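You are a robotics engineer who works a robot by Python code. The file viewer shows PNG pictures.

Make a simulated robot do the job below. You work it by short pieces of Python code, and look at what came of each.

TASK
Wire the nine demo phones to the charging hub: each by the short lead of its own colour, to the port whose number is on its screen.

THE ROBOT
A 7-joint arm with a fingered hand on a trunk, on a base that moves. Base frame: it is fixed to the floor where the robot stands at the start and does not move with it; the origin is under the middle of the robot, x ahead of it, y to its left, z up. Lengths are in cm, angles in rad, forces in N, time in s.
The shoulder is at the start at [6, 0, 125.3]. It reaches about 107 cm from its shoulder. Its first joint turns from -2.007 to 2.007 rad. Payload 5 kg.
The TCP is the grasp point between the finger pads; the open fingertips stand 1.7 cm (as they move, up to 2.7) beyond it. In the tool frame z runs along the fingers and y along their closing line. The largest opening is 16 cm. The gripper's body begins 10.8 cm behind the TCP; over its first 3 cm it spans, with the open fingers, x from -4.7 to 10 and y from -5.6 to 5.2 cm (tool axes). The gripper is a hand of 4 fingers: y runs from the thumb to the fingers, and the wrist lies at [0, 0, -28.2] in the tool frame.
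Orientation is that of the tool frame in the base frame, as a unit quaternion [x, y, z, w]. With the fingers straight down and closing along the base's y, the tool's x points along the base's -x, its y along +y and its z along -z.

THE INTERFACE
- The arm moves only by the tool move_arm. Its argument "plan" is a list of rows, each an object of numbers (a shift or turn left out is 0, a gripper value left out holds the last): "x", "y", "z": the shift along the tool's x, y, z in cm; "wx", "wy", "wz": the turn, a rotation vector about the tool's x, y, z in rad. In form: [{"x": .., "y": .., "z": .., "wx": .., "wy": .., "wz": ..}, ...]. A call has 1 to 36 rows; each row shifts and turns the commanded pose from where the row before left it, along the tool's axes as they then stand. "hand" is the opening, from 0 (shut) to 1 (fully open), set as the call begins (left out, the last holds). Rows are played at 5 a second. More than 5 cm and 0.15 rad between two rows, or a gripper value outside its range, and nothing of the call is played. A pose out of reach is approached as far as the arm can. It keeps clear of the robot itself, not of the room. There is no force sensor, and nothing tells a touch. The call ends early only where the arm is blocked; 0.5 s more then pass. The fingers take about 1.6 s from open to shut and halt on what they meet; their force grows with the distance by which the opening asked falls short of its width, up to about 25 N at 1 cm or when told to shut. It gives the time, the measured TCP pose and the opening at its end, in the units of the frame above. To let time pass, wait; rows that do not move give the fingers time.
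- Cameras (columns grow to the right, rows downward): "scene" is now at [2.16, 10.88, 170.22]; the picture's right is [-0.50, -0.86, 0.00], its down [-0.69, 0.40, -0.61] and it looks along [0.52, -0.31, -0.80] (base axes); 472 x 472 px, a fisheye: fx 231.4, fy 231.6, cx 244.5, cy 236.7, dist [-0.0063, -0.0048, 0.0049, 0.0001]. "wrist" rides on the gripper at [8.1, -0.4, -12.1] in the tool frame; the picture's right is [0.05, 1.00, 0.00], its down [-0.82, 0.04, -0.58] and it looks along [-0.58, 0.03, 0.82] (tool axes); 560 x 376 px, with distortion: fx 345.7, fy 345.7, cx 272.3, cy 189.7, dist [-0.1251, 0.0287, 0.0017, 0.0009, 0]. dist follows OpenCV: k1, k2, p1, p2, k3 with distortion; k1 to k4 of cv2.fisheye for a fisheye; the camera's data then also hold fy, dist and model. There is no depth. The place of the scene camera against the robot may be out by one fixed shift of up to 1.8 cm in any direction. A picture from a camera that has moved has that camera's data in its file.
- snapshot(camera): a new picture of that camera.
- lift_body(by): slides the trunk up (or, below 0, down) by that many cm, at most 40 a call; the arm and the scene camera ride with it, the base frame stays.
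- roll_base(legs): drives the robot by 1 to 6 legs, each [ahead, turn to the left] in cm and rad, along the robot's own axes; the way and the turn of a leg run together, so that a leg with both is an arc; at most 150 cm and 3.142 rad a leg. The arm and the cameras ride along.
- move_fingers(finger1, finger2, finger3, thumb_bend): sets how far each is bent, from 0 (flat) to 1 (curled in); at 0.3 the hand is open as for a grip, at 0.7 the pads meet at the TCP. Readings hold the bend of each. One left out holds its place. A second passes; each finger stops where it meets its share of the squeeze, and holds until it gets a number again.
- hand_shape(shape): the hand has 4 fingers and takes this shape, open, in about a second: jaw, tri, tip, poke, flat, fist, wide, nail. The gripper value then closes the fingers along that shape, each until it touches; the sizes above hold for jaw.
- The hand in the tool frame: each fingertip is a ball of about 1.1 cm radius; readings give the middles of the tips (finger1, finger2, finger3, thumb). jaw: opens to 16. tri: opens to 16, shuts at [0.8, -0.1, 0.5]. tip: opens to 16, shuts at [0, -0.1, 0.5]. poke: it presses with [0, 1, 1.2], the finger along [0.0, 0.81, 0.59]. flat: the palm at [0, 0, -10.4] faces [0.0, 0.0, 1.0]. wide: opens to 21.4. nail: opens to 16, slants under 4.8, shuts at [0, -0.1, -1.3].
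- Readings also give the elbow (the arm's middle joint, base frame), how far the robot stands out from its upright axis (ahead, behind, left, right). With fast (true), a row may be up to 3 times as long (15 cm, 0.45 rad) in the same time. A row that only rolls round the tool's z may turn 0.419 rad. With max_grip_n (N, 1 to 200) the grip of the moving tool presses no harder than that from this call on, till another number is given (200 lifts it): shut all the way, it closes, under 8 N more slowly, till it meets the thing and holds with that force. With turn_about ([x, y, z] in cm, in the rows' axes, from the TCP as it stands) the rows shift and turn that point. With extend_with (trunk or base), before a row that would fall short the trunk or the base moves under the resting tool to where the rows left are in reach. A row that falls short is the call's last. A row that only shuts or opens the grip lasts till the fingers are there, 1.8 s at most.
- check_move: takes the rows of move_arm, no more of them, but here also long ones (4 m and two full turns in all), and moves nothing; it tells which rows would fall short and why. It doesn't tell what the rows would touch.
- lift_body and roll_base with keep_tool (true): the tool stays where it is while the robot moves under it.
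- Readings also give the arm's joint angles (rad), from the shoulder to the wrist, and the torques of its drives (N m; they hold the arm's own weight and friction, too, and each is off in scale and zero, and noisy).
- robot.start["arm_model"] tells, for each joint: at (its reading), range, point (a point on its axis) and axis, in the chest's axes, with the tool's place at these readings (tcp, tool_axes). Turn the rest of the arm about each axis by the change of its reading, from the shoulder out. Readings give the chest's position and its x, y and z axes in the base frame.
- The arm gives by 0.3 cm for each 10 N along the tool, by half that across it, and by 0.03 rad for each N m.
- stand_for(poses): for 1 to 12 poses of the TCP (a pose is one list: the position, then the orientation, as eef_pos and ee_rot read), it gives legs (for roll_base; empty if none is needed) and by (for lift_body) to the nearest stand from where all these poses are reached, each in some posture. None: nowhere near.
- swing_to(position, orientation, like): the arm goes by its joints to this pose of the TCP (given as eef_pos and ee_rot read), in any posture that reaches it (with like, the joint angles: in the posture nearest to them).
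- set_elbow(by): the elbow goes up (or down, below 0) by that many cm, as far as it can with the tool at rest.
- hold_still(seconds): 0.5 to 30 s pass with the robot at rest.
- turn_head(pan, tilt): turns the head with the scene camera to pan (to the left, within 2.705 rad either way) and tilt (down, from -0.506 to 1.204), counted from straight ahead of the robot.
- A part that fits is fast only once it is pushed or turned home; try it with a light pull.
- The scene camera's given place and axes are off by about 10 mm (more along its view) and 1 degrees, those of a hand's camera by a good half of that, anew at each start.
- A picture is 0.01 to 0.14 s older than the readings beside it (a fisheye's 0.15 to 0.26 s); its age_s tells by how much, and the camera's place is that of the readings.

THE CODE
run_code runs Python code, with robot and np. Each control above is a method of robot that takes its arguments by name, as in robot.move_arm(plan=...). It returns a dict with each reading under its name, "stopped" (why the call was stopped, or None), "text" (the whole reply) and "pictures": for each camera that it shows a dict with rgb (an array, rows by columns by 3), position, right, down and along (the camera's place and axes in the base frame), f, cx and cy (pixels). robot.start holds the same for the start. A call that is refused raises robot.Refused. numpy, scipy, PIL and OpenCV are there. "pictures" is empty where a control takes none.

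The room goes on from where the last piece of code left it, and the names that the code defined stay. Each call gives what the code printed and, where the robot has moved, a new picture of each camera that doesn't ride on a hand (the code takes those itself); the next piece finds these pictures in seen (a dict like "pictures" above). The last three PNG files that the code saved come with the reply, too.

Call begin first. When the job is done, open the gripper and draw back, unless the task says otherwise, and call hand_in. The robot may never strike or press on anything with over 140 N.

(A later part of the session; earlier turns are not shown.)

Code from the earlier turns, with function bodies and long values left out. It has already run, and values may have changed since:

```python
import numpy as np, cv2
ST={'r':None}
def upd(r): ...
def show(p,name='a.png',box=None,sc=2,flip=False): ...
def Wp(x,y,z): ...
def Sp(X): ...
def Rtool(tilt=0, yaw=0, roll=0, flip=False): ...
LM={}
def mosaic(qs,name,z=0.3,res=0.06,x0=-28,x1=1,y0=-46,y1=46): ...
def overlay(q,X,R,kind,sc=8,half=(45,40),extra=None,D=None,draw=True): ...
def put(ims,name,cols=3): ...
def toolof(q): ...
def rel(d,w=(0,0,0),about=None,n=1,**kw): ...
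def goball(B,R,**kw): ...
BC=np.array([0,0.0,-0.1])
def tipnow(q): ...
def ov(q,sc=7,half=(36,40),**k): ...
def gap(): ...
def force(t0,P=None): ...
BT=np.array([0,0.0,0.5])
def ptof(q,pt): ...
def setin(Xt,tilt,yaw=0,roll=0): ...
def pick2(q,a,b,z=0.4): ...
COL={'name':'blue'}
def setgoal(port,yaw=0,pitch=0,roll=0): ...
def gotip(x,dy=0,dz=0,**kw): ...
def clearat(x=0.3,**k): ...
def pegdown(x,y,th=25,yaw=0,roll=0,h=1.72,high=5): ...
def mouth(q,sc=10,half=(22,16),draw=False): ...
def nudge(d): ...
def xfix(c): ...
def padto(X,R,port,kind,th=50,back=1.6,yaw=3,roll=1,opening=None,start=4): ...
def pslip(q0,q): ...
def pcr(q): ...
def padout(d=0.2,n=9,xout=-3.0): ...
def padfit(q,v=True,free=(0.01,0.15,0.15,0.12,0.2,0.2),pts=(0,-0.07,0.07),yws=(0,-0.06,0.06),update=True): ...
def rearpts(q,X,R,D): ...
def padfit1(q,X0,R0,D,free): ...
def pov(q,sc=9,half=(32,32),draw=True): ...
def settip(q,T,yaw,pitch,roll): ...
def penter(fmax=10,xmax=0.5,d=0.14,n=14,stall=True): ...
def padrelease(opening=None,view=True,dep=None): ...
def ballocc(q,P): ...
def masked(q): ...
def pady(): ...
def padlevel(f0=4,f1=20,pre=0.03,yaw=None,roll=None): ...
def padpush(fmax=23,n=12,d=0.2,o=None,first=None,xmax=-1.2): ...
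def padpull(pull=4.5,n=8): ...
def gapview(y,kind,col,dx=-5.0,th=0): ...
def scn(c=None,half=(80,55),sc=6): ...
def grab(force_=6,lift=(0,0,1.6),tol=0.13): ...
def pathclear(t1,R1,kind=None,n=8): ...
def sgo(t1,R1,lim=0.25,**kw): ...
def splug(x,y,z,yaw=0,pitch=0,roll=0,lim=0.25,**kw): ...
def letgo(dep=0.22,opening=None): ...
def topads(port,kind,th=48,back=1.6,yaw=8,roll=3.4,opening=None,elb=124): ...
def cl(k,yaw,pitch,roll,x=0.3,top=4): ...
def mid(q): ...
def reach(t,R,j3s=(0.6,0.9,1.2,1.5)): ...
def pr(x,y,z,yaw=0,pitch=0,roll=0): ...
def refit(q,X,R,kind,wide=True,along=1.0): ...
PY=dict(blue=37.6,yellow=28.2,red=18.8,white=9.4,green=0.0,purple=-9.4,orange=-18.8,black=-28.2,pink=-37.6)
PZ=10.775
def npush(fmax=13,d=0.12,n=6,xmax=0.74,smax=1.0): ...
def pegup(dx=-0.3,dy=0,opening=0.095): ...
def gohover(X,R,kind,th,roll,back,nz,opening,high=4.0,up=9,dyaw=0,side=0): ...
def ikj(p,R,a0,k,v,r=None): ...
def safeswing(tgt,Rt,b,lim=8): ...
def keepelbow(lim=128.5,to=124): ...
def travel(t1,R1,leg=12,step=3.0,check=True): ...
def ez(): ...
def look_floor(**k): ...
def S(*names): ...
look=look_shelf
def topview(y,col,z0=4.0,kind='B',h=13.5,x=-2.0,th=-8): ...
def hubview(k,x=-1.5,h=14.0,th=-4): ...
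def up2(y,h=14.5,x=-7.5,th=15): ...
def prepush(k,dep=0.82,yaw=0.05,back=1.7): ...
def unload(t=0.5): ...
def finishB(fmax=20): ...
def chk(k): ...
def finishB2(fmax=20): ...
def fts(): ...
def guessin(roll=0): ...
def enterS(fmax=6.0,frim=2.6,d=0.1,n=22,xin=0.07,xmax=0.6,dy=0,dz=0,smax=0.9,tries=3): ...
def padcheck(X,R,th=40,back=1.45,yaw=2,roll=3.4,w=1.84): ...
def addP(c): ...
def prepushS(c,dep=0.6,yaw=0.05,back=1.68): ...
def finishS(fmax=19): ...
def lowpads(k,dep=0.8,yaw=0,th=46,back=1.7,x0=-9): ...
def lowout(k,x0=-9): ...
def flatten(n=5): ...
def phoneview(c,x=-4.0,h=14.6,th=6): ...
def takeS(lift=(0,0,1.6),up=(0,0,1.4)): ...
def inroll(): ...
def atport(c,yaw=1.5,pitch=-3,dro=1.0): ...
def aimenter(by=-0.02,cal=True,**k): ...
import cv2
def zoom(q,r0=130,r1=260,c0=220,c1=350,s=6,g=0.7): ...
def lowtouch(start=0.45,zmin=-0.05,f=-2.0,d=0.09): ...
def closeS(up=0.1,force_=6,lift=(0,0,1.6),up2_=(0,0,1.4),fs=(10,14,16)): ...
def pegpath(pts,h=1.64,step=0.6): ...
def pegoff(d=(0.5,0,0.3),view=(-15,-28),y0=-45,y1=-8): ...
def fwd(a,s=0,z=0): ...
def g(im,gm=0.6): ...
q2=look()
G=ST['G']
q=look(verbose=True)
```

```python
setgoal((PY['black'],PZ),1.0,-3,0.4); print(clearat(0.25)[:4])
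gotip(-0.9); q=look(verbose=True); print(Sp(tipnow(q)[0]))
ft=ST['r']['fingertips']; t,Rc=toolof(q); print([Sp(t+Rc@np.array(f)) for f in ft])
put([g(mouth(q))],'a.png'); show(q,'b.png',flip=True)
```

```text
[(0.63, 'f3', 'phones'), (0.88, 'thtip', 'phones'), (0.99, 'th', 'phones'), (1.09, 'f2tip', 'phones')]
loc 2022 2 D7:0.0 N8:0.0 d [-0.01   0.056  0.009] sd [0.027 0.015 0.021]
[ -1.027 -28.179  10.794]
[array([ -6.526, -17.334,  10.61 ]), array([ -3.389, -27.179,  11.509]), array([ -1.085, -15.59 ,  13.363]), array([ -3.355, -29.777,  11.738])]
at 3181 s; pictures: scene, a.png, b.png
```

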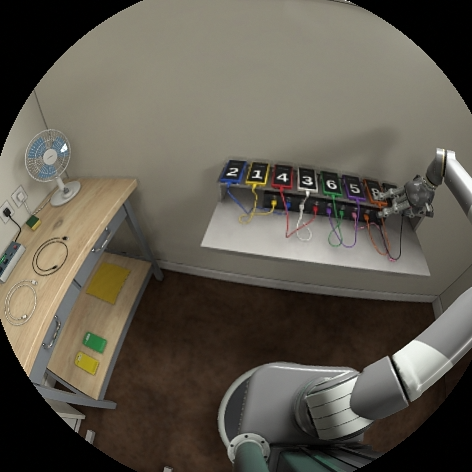

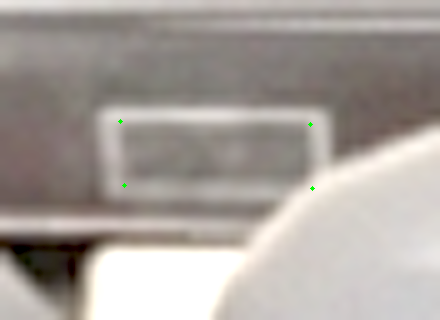

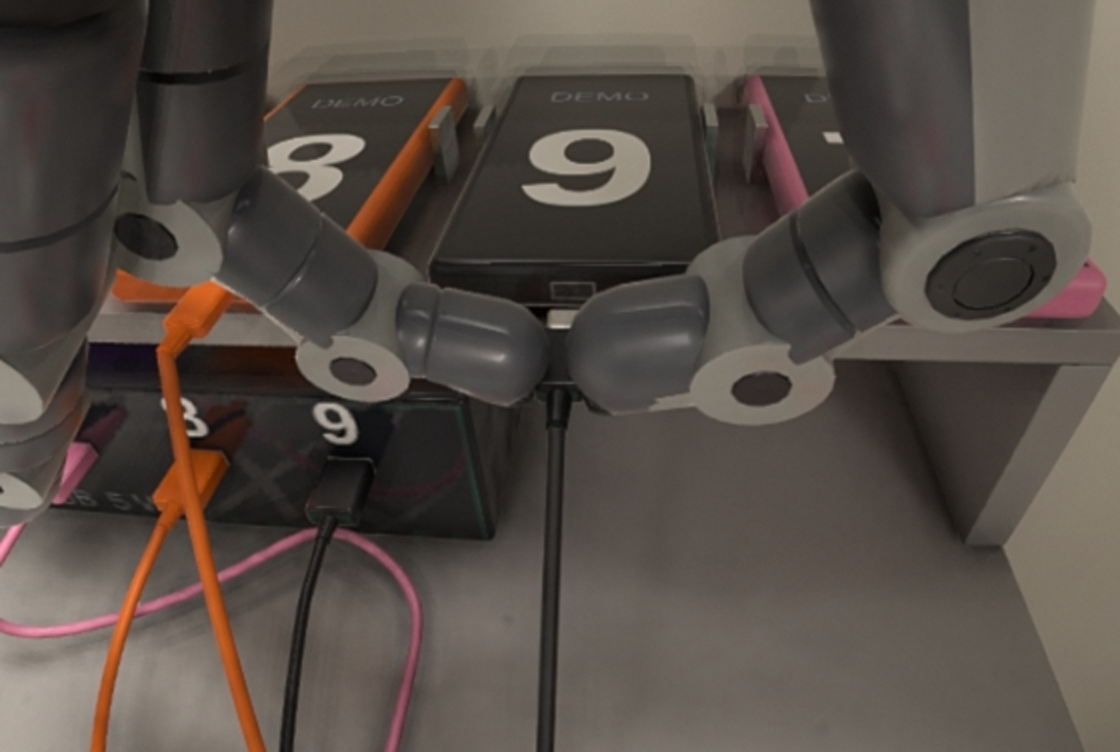

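```python
r_=aimenter(); print(r_)
```

```text
touch lm 3 tip [ -0.339 -29.357  10.793] corner -0.327 F [-0.6  0.2  1.2] f3 0.73
 touch lm 3 tip [ -0.232 -29.348  10.788] corner -0.220 F [-0.8 -0.2  0.5] f3 0.71
 touch lm 3 tip [ -0.093 -29.362  10.772] corner -0.080 F [-0.8 -0.1 -0. ] f3 0.68
 touch lm 3 tip [  0.003 -29.357  10.722] corner 0.015 F [ 0.  -0.1  1.2] f3 0.63
 touch lm 3 tip [  0.011 -29.371  10.81 ] corner 0.023 F [ 2.3 -0.4  1.9] f3 0.7
  xfix in tool [-1.347 -0.061 -0.012] tilt 10.8 yaw -1.2 roll -2.6 zp -0.27
  servo 0 lm 2 tip [ -1.018 -28.133  10.702] rot [-0.  -0.4  0.1]
  servo 1 lm 2 tip [ -0.275 -28.061  10.838] rot [-0.1 -0.4  0. ]
  servo 2 lm 2 tip [ -0.3   -28.326  10.816] rot [-0.1 -0.4  0. ]
  servo 3 lm 2 tip [ -0.257 -28.132  10.743] rot [-0.1 -0.4  0. ]
  servo 4 lm 2 tip [ -0.301 -28.281  10.795] rot [-0.1 -0.4 -0. ]
  servo 5 lm 2 tip [ -0.279 -28.207  10.771] rot [-0.1 -0.4 -0. ]
 enter lm 2 tip [ -0.173 -28.24   10.744] F [ 0.3  0.2 -0.3] slip [ 0.  -0.1  1. ] f3 0.73 gap 0.28
 enter lm 2 tip [ -0.101 -28.233  10.72 ] F [-0.1  0.2  0.3] slip [-0.1 -0.1  1. ] f3 0.69 gap 0.28
 enter lm 2 tip [ -0.02  -28.232  10.749] F [1.7 0.2 1.6] slip [-0.1 -0.1  0.9] f3 0.72 gap 0.16
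slip
slip
at 3194 s; pictures: scene, a.png, b.png
```

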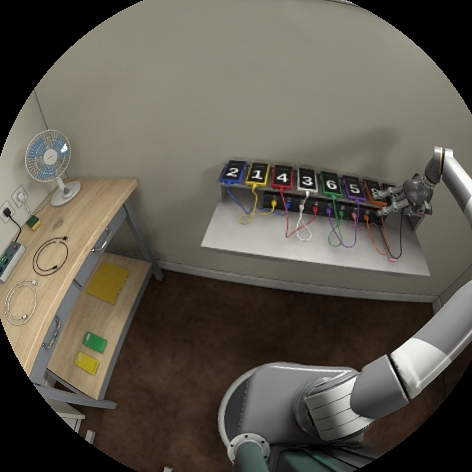

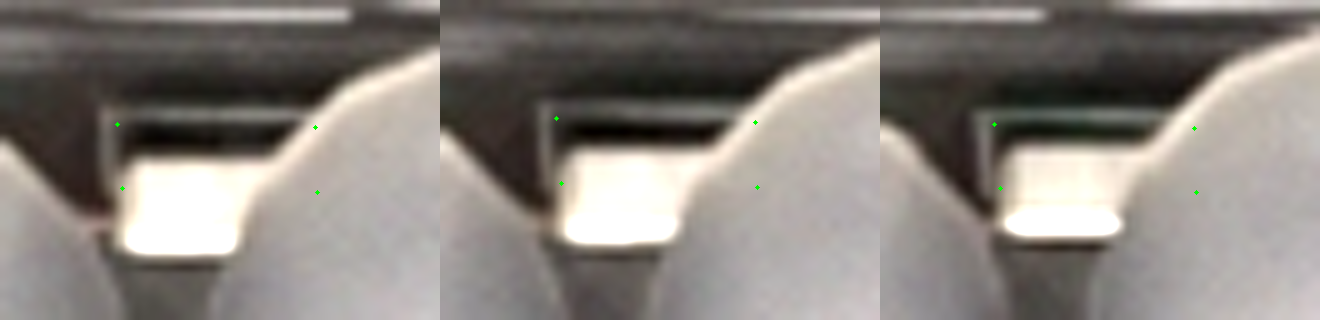

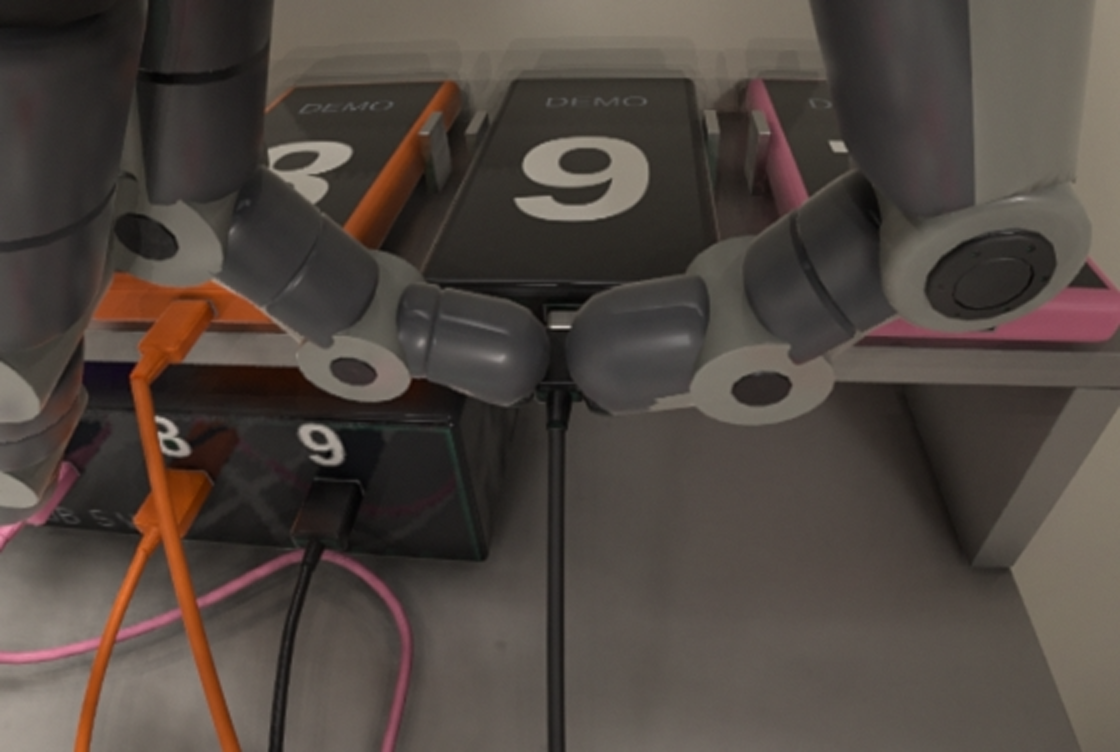

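```python
o=[]
for i in range(5):
    q=nudge((0.1,0,0.0 if i else 0.02)); o.append(mouth(q)); F=force(ST['t0']); T=Sp(tipnow(q)[0]); print(fts())
    if F[0]>5.8 or gap()<0.05 or (T[0]<0.05 and F[0]>4.5): break
put(o,'a.png',cols=4); show(q,'b.png',flip=True)
```

```text
nudge (0.1, 0, 0.02) lm 2 tip [  0.032 -28.231  10.78 ] F [2.8 0.5 1.3] slip [-0.1 -0.2  1. ] f3 0.75
f2 [1.06, -1.05] th [-1.4, -1.35] gap 0.16
 nudge (0.1, 0, 0.0) lm 2 tip [  0.061 -28.236  10.761] F [3.7 0.3 0.7] slip [ 0.  -0.1  1. ] f3 0.74
f2 [1.06, -1.05] th [-1.4, -1.35] gap 0.16
 nudge (0.1, 0, 0.0) lm 2 tip [  0.137 -28.234  10.767] F [6.5 0.5 0.6] slip [ 0.  -0.1  1. ] f3 0.75
f2 [1.06, -1.05] th [-1.4, -1.35] gap 0.16
at 3195 s; pictures: scene, a.png, b.png
```

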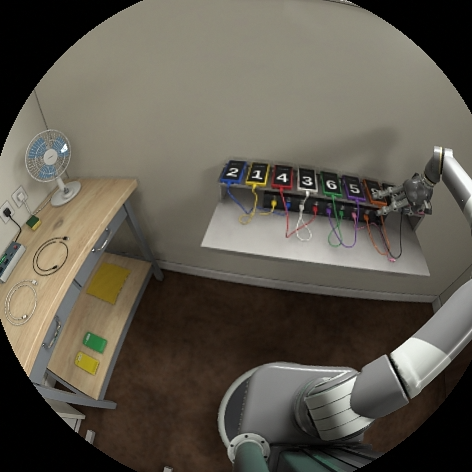

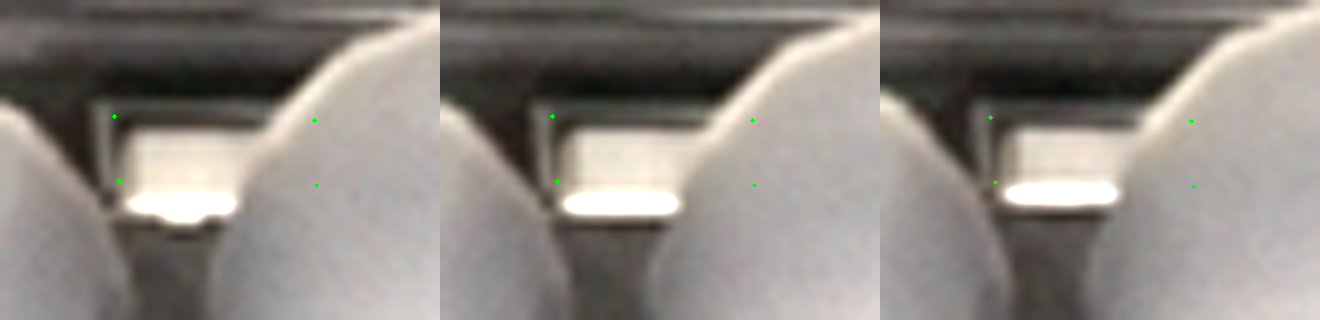

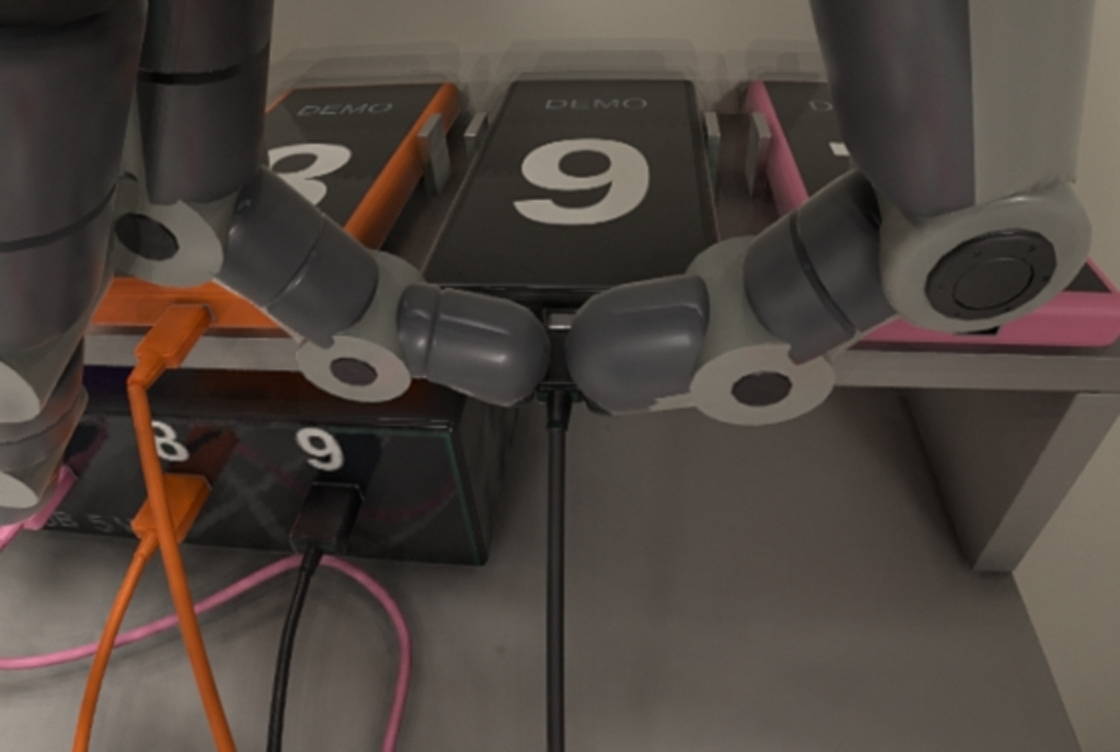

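```python
q=nudge((0.05,0,0)); X,R=letgo(0.18); print(padcheck(X,R,back=1.62),ST['r']['fingertips'])
q=ST['q']; put([g(overlay(q,X,R,'S',7,(36,50))),g(zoom(q,165,265,250,322,s=7,g=1))],'a.png')
```

```text
nudge (0.05, 0, 0) lm 2 tip [  0.144 -28.235  10.765] F [6.5 0.4 0.8] slip [ 0.  -0.1  1. ] f3 0.74
hang depth 0.16 pos [ -0.561 -28.228  10.717] yaw 4.0 pitch(down+) -4.4 roll -0.3 5.11
[[(0.96, 'thtip', 'phones'), (1.13, 'f2tip', 'phones')], [(1.73, 'thtip', 'phones'), (1.9, 'f2tip', 'phones')], [(3.97, 'thtip', 'phones'), (4.18, 'f2tip', 'phones')]] [[3.01, 12.38, -1.38], [0.06, 1.78, -1.16], [-3.03, 12.47, -1.44], [0.06, -2.04, -1.35]]
at 3198 s; pictures: scene, b.png, a.png
```

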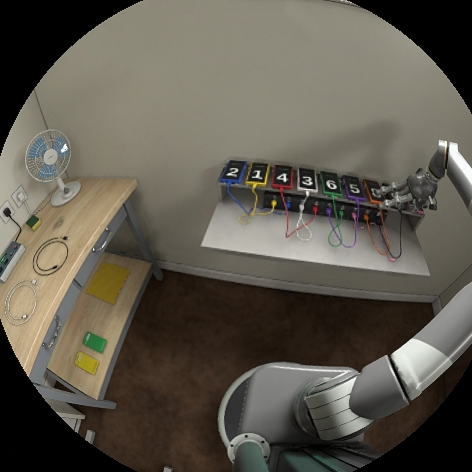

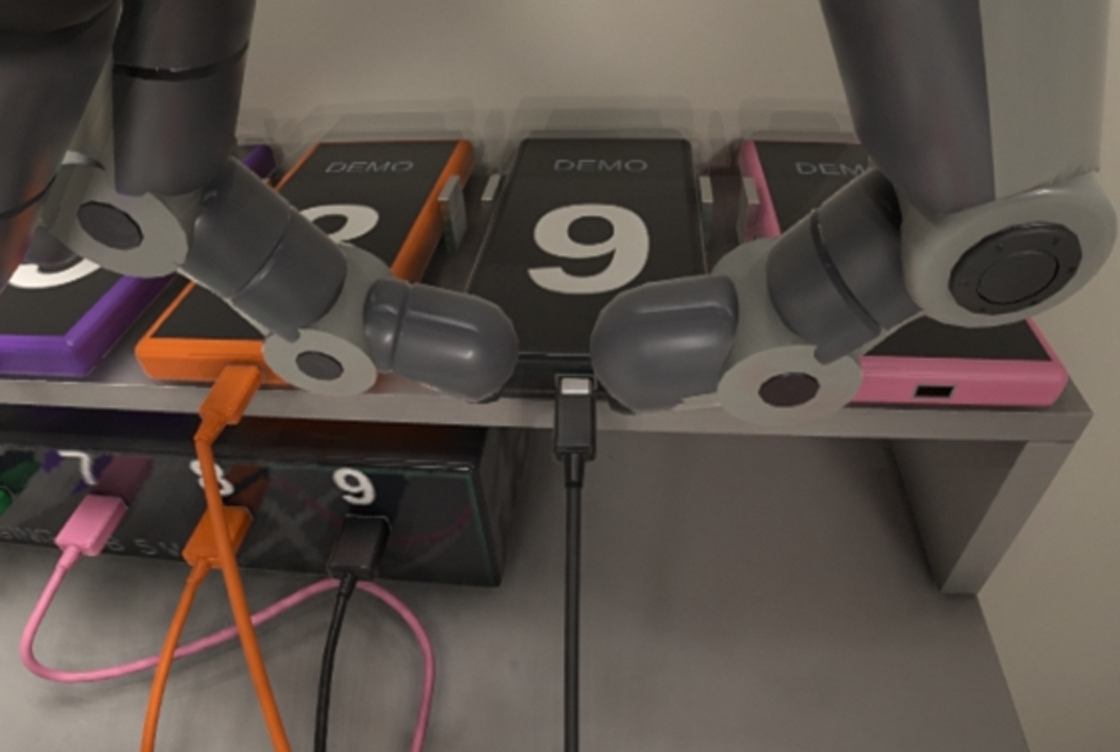

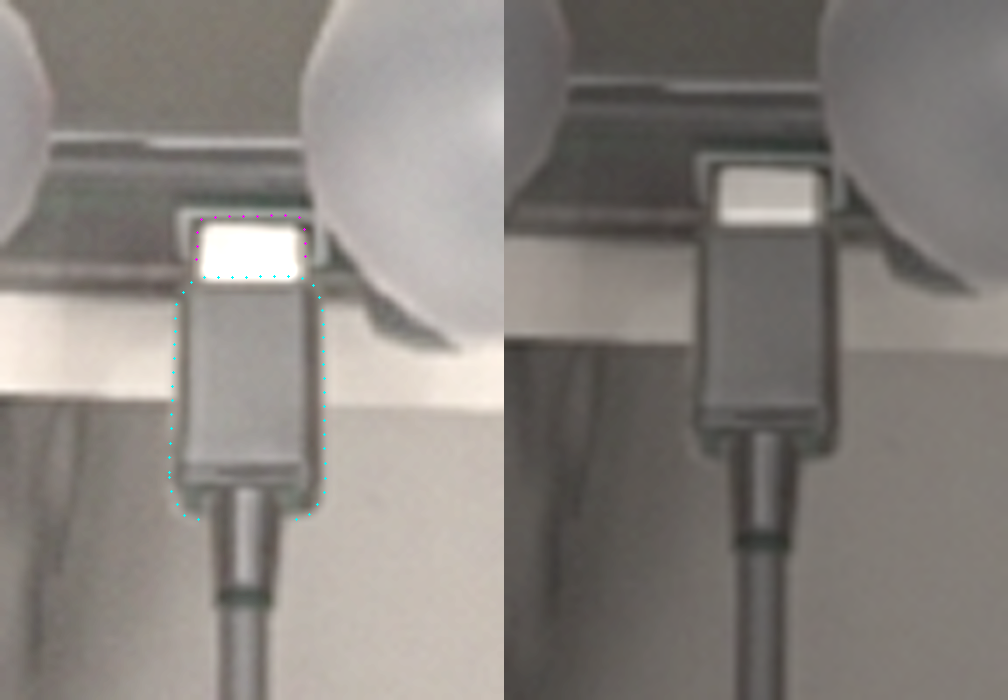

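```python
topads((PY['black'],PZ),'S',th=40,back=1.62,yaw=2,roll=3.4,elb=126)
q=ST['q']; put([zoom(q,150,250,230,330,s=8,g=0.6)],'c.png')
```

```text
hang depth 0.15 pos [ -0.567 -28.236  10.701] yaw 3.2 pitch(down+) -6.0 roll 0.2 4.7
[(0.97, 'thtip', 'phones'), (1.13, 'f2tip', 'phones'), (1.74, 'thtip', 'upper'), (1.93, 'f2tip', 'upper')]
pads at [ -2.045 -28.245  10.563] err [-0.13 -0.05 -0.03] lm 2 F [-0.3 -0.6  0.2] [1.496, 0.876, 1.372, 1.669, -1.005, 0.756, -1.784]
at 3207 s; pictures: scene, a.png, b.png, c.png
```

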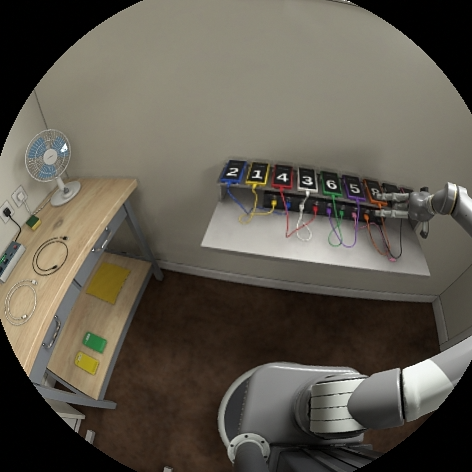

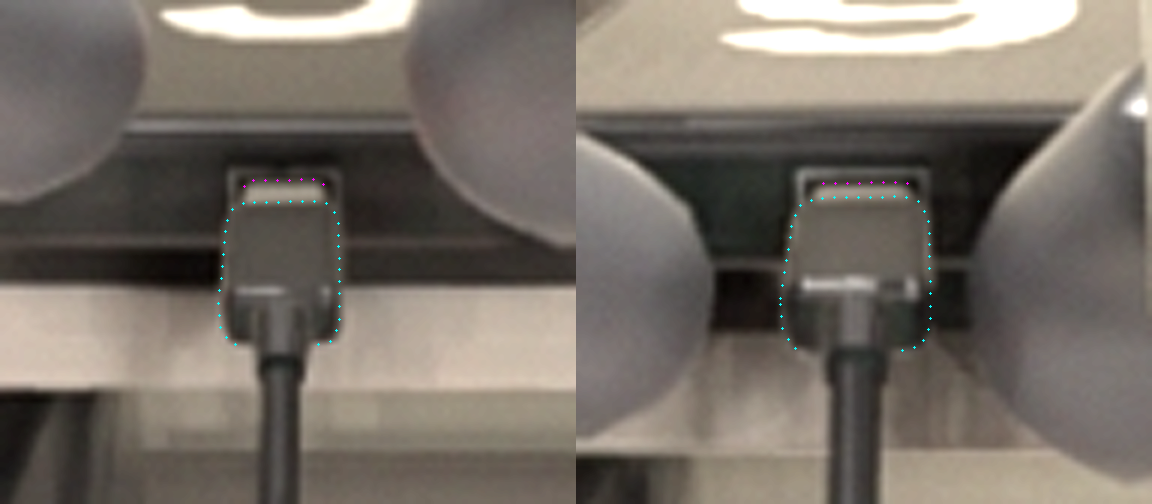

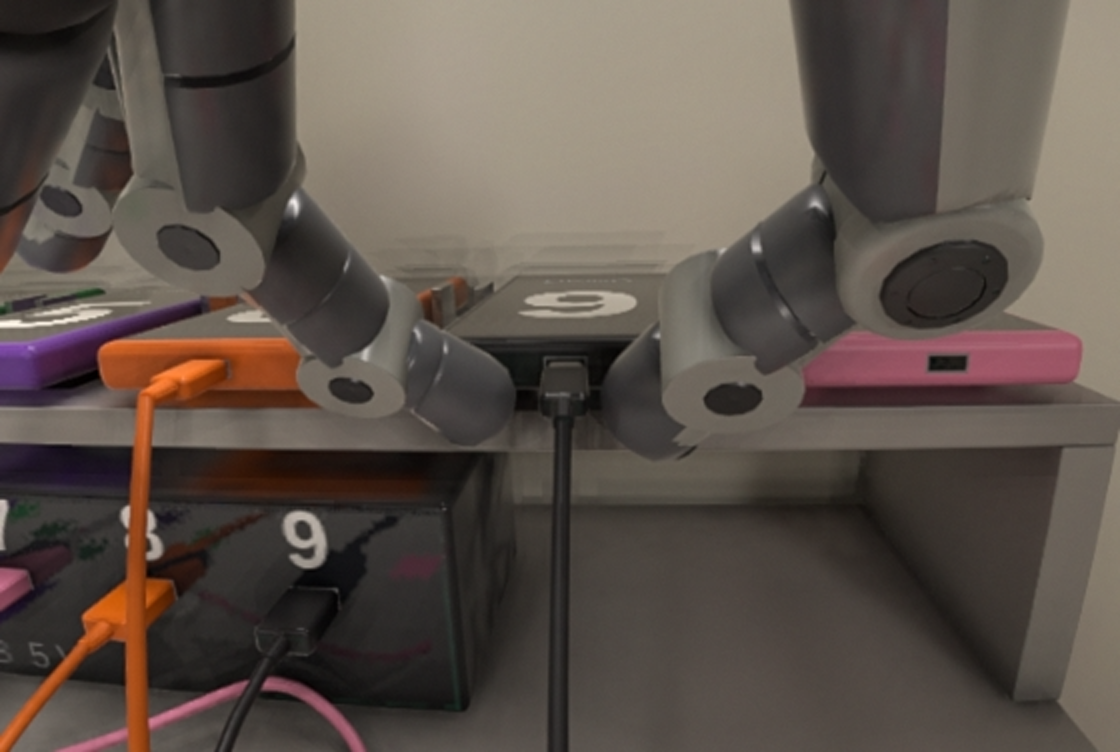

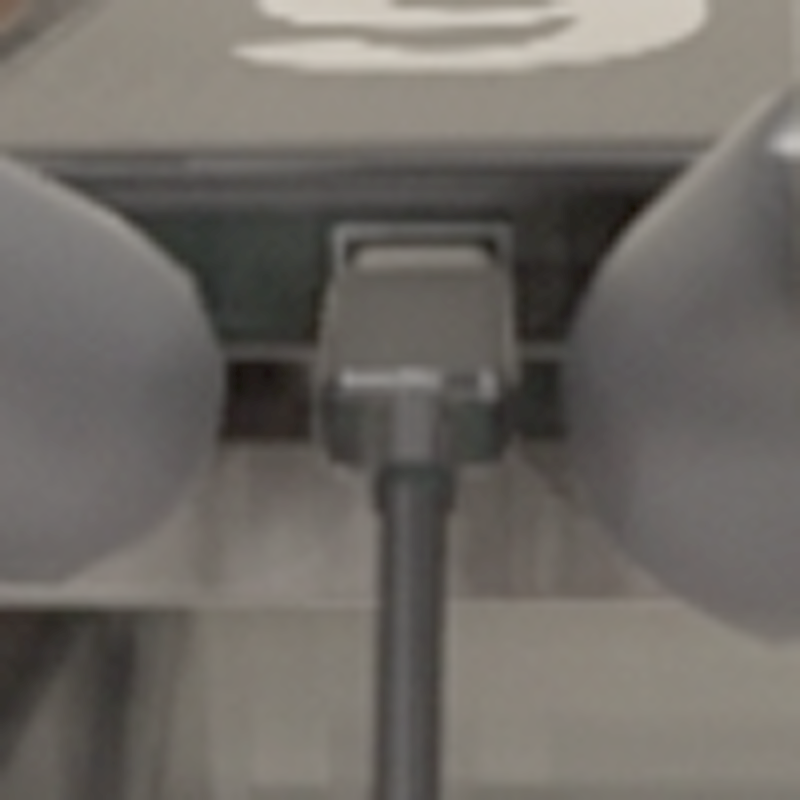

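```python
rel((-0.15,-0.03,-0.02)); q=look(); print(ptof(q,BT),q['nlm'])
r_=finishS(fmax=18); addP('black')
```

```text
[ -2.237 -28.297  10.542] 2
shut [ -2.206 -28.276  10.528] 0.7 level [ -2.217 -28.12   10.73 ] 0.57 F [0.5 1.  0.2] [0.04, 0.69, 0.0, 0.68] 0.03
 push lm 2 [ -2.176 -28.139  10.775] F [3.9 0.6 0.7] slip [ 0.3 -0.1  1. ] f3 2.94
 push lm 2 [ -2.121 -28.149  10.747] F [6.5 0.4 0.3] slip [ 0.5 -0.4  1. ] f3 2.89
 push lm 2 [ -1.993 -28.174  10.733] F [8.  0.5 1.3] slip [ 0.7 -0.6  1. ] f3 2.82
 push lm 2 [ -1.908 -28.18   10.708] F [10.4  0.1  0.7] slip [ 0.7 -0.9  1. ] f3 2.77
 push lm 2 [ -1.811 -28.241  10.681] F [11.2 -0.4  1.9] slip [ 0.8 -1.   0.9] f3 2.72
 push lm 2 [ -1.511 -28.204  10.848] F [10.3  0.5  1.6] slip [ 0.9 -0.3  0.7] f3 2.78
 push lm 2 [ -1.452 -28.233  10.746] F [13.   0.9  1.6] slip [ 0.5 -0.8  0.8] f3 2.72
 push lm 2 [ -1.438 -28.22   10.75 ] F [16.7  2.   1.5] slip [ 0.6 -1.1  0.8] f3 2.72
 push lm 2 [ -1.399 -28.221  10.734] F [21.2  2.   2.3] slip [ 0.8 -1.1  0.8] f3 2.7
 unload [-0.6  0.   0.6]
hang depth 0.80 pos [  0.082 -28.185  10.773] yaw -0.5 pitch(down+) 1.0 roll 1.2 3.52
at 3224 s; pictures: scene, c.png, a.png, b.png
```

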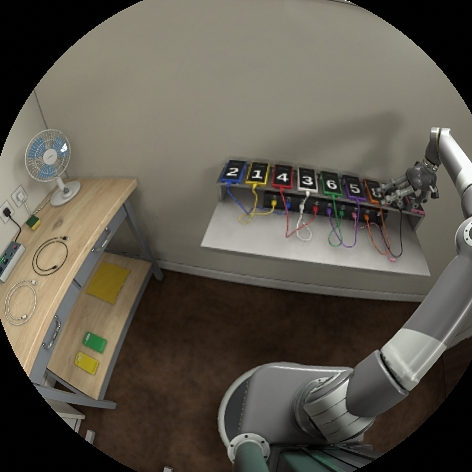

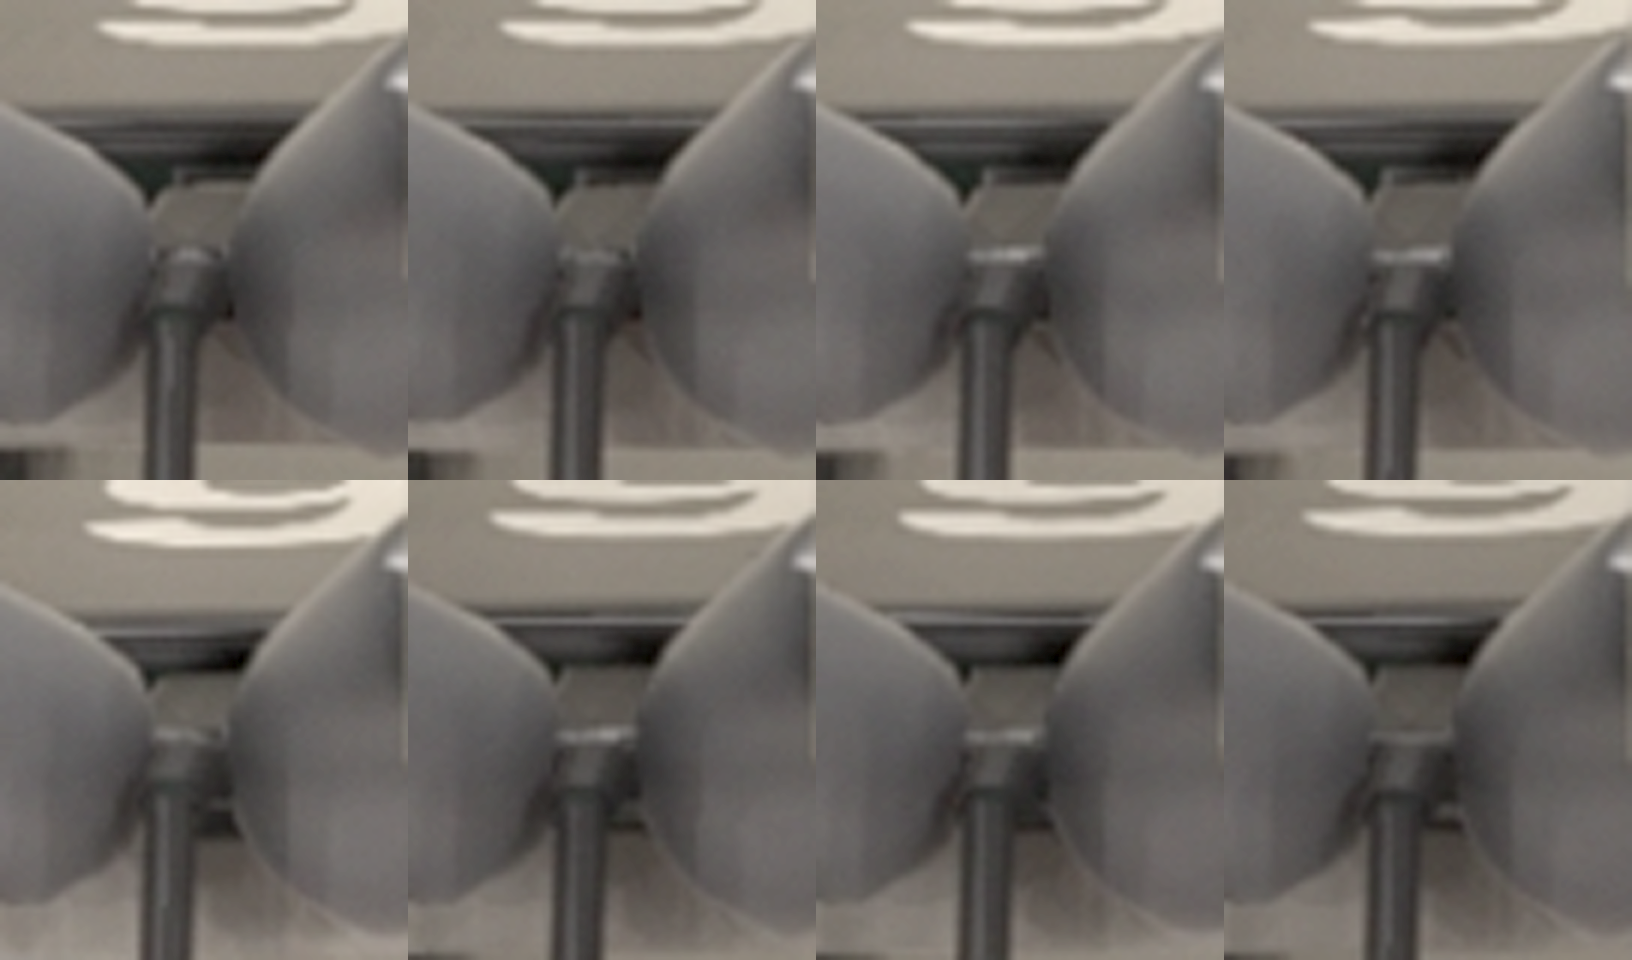

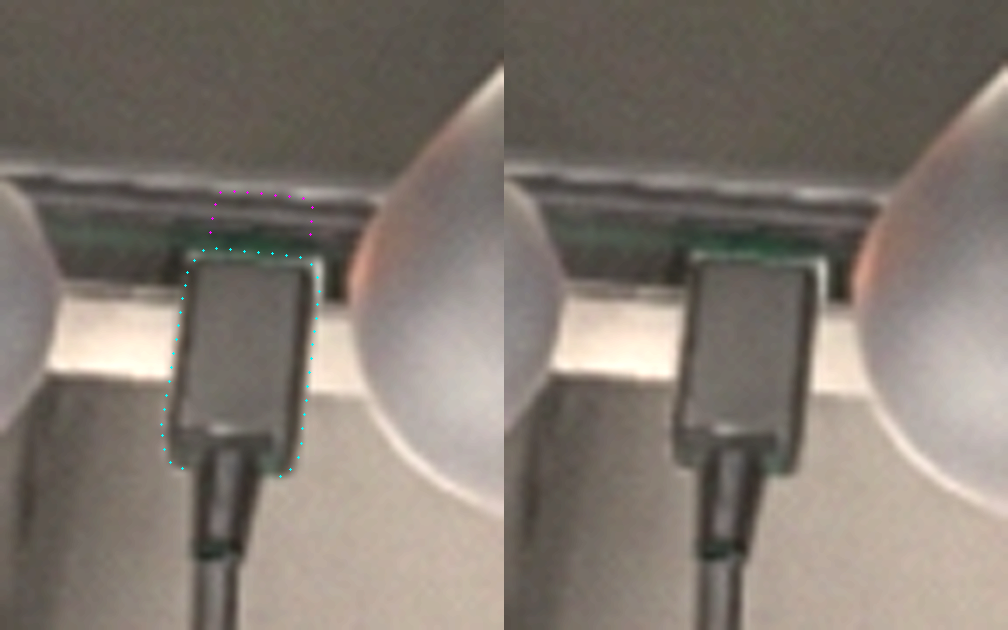

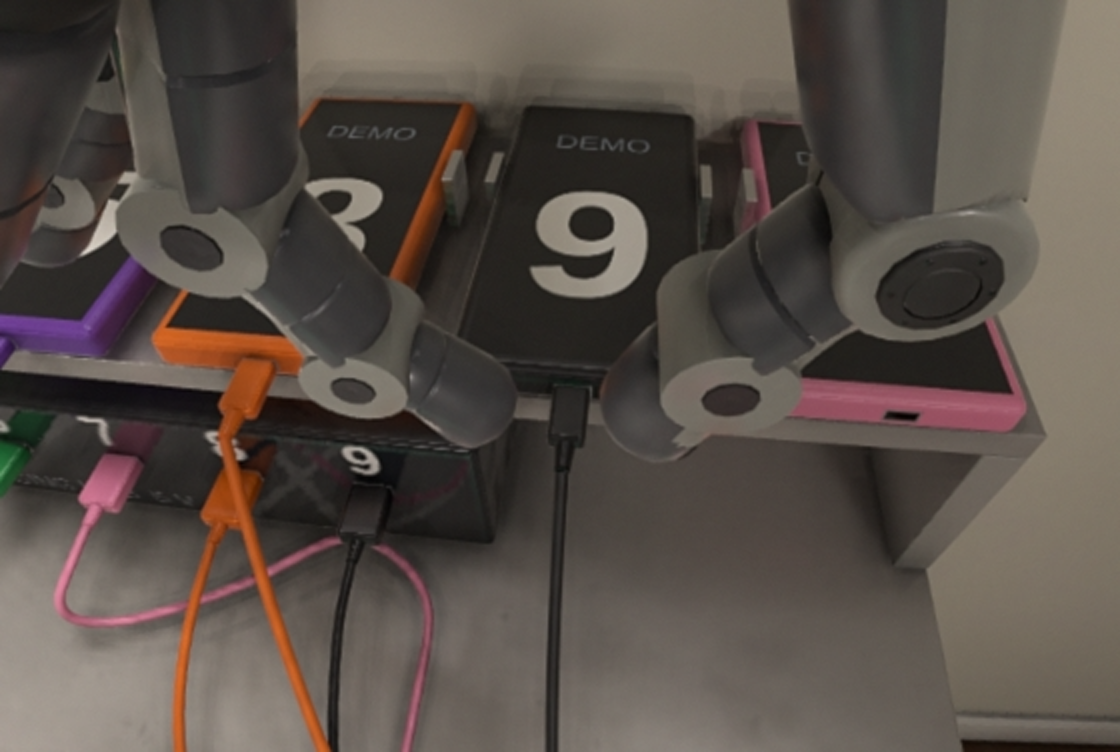

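```python
up2(-29,h=16.5)
travel(*(lambda B,Rt:(B-Rt@BC,Rt))(Wp(-15,-28,16.5),Rtool(-0.05,0,0)),step=2.5); upd(robot.hand_shape(shape='wide')); q=look(); mosaic([q],'a.png',res=0.035,x0=-25,x1=1,y0=-45,y1=-8); show(q,'b.png',flip=True); print(ST['r']['joint angles'],q['nlm'])
s=robot.snapshot(camera='scene')['pictures']['scene']['rgb']
put([cv2.resize(s[170:290,330:450],None,fx=8,fy=8,interpolation=cv2.INTER_CUBIC)],'c.png')
```

```text
[1.129, 0.651, 1.025, 1.269, -1.154, 1.888, -2.334] 8
at 3228 s; pictures: scene, a.png, b.png, c.png
```

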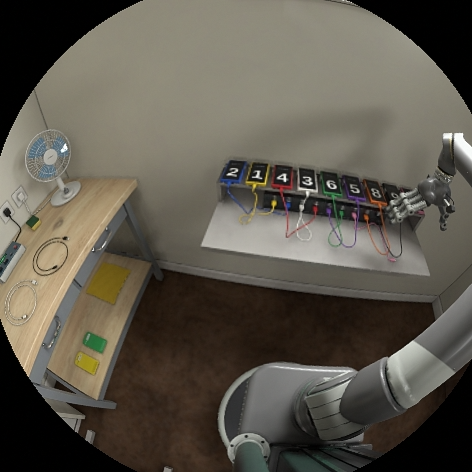

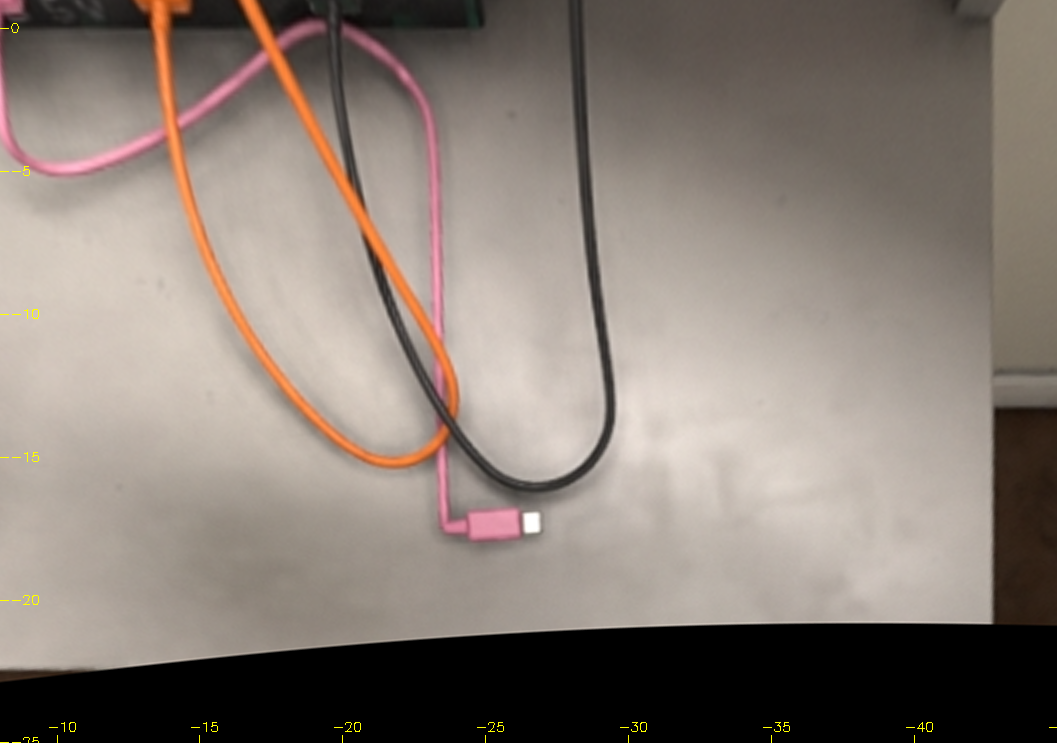

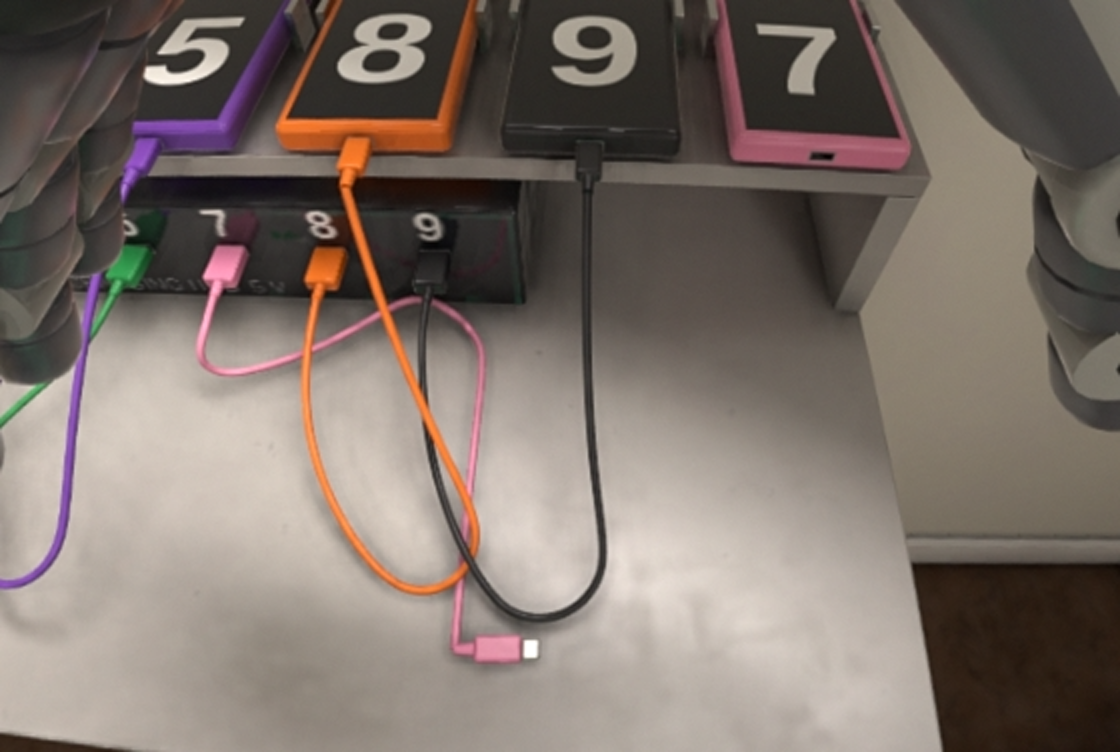

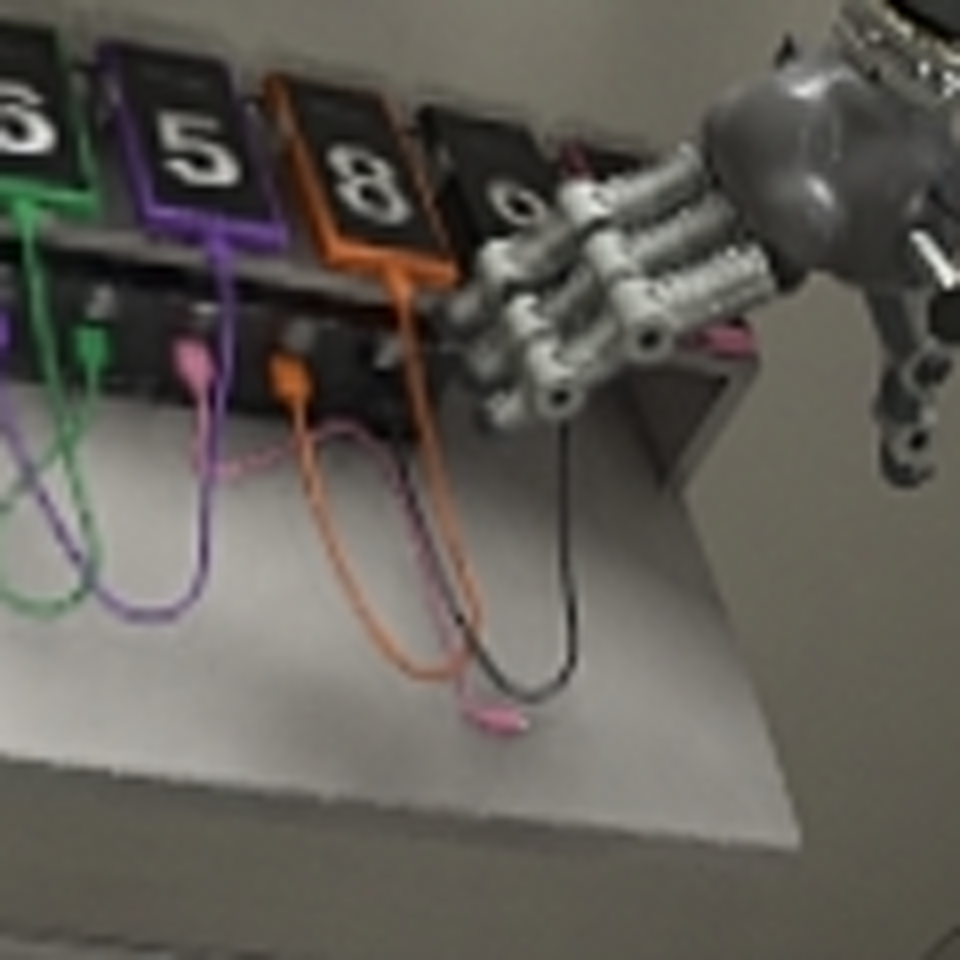

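```python
COL['name']='pink'
x,y,yaw=pick2(q,(477,648),(521,648),z=0.55); print(x,y,yaw)
goball(Wp(-18,-32,15),Rtool(np.radians(12),0,0))
q=pegdown(-16.9,-31.8,th=20,yaw=0,h=1.66,high=4); show(q,'a.png',flip=True)
q=pegpath([(-16.4,-29.6)],h=1.68); show(q,'b.png',flip=True)
```

```text
-17.320188569052483 -26.24318723730227 -86.7490333921632
 peg 0 [-16.779 -31.743   2.1  ] [ 0.1 -0.3 -0.2]
 peg 0 [-16.984 -31.824   1.721] [-0.2 -0.  -0.6]
 peg 0 [-16.238 -29.698   1.604] [ 1.2  0.6 -4.4]
at 3235 s; pictures: scene, a.png, b.png
```

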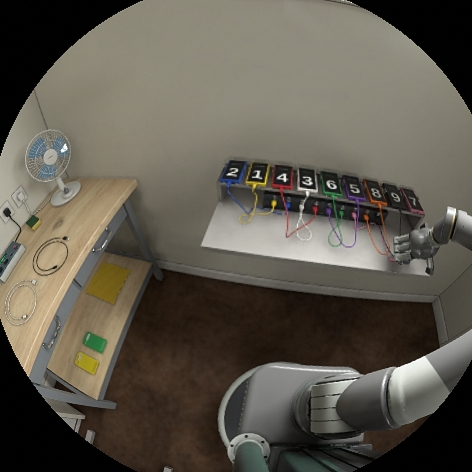

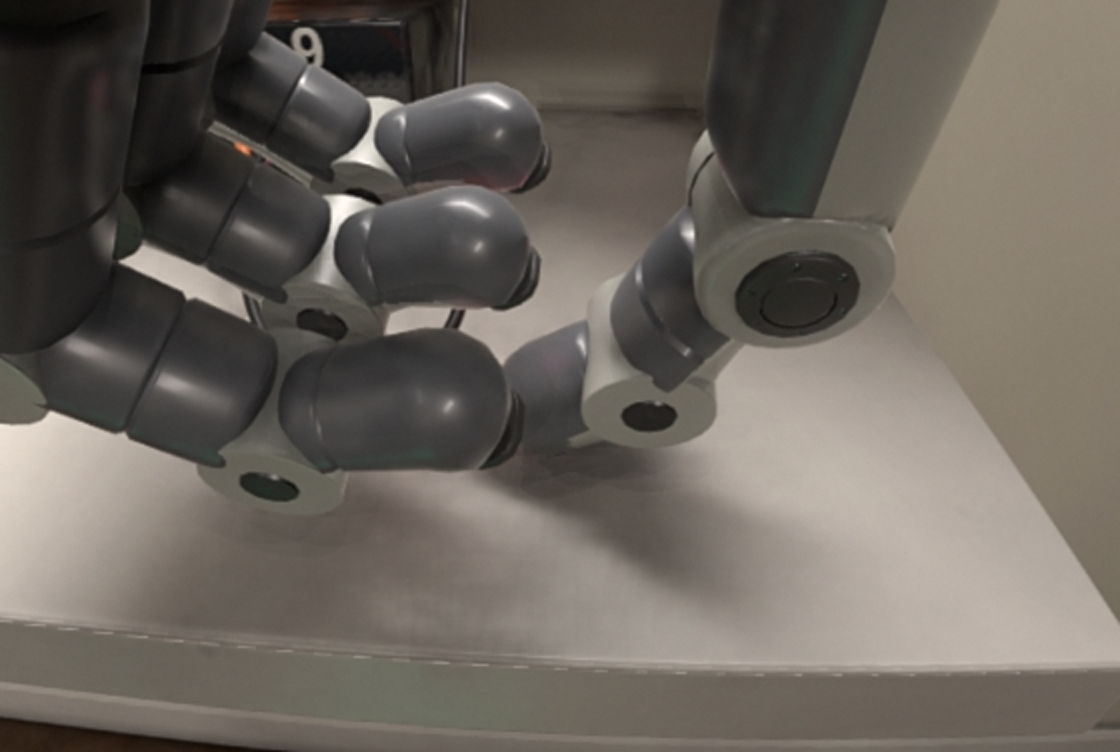

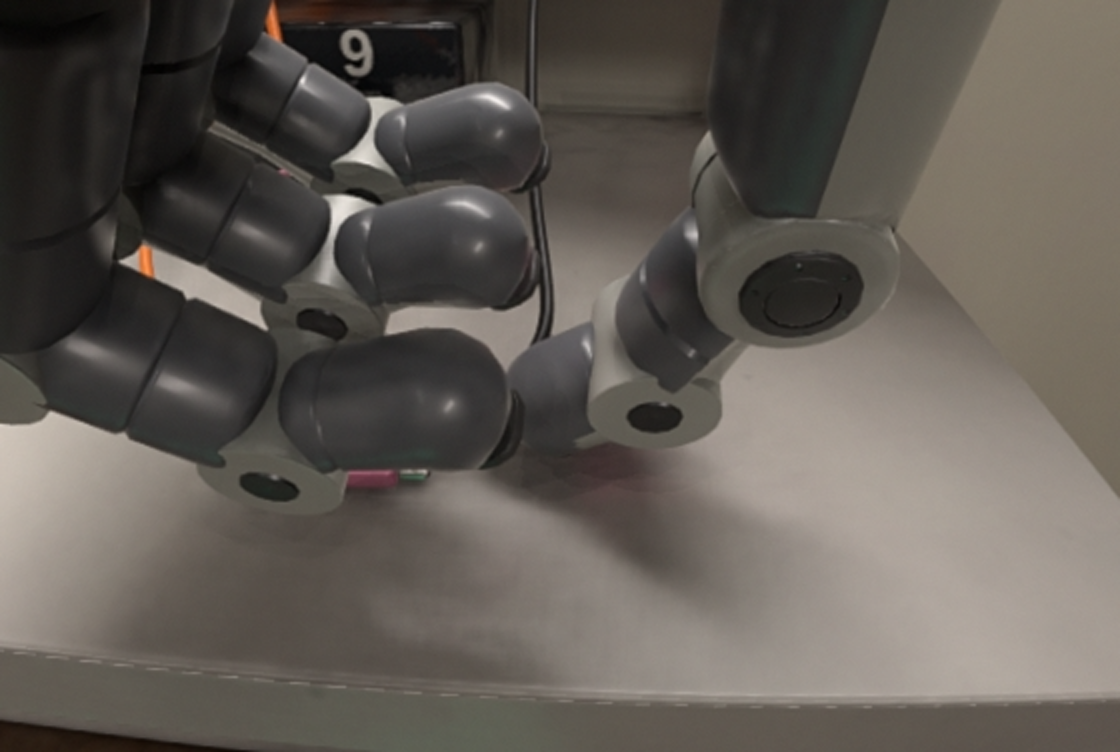

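```python
rel((0,0,0.1)); q=look()
q=pegpath([(-15.8,-28.0),(-15.8,-26.5)],h=1.68); show(q,'a.png',flip=True)
q=pegpath([(-17.0,-26.4),(-18.2,-26.4)],h=1.66); show(q,'b.png',flip=True)
```

```text
peg 1 [-15.944 -27.987   1.716] [ 1.1 -0.8 -2.3]
 peg 1 [-15.857 -26.471   1.739] [ 1.6 -0.7 -3.6]
 peg 1 [-16.859 -26.457   1.788] [ 2.6 -0.8 -5.6]
 peg 1 [-18.386 -26.281   1.882] [ 2.4 -1.2 -5.6]
at 3240 s; pictures: scene, a.png, b.png
```

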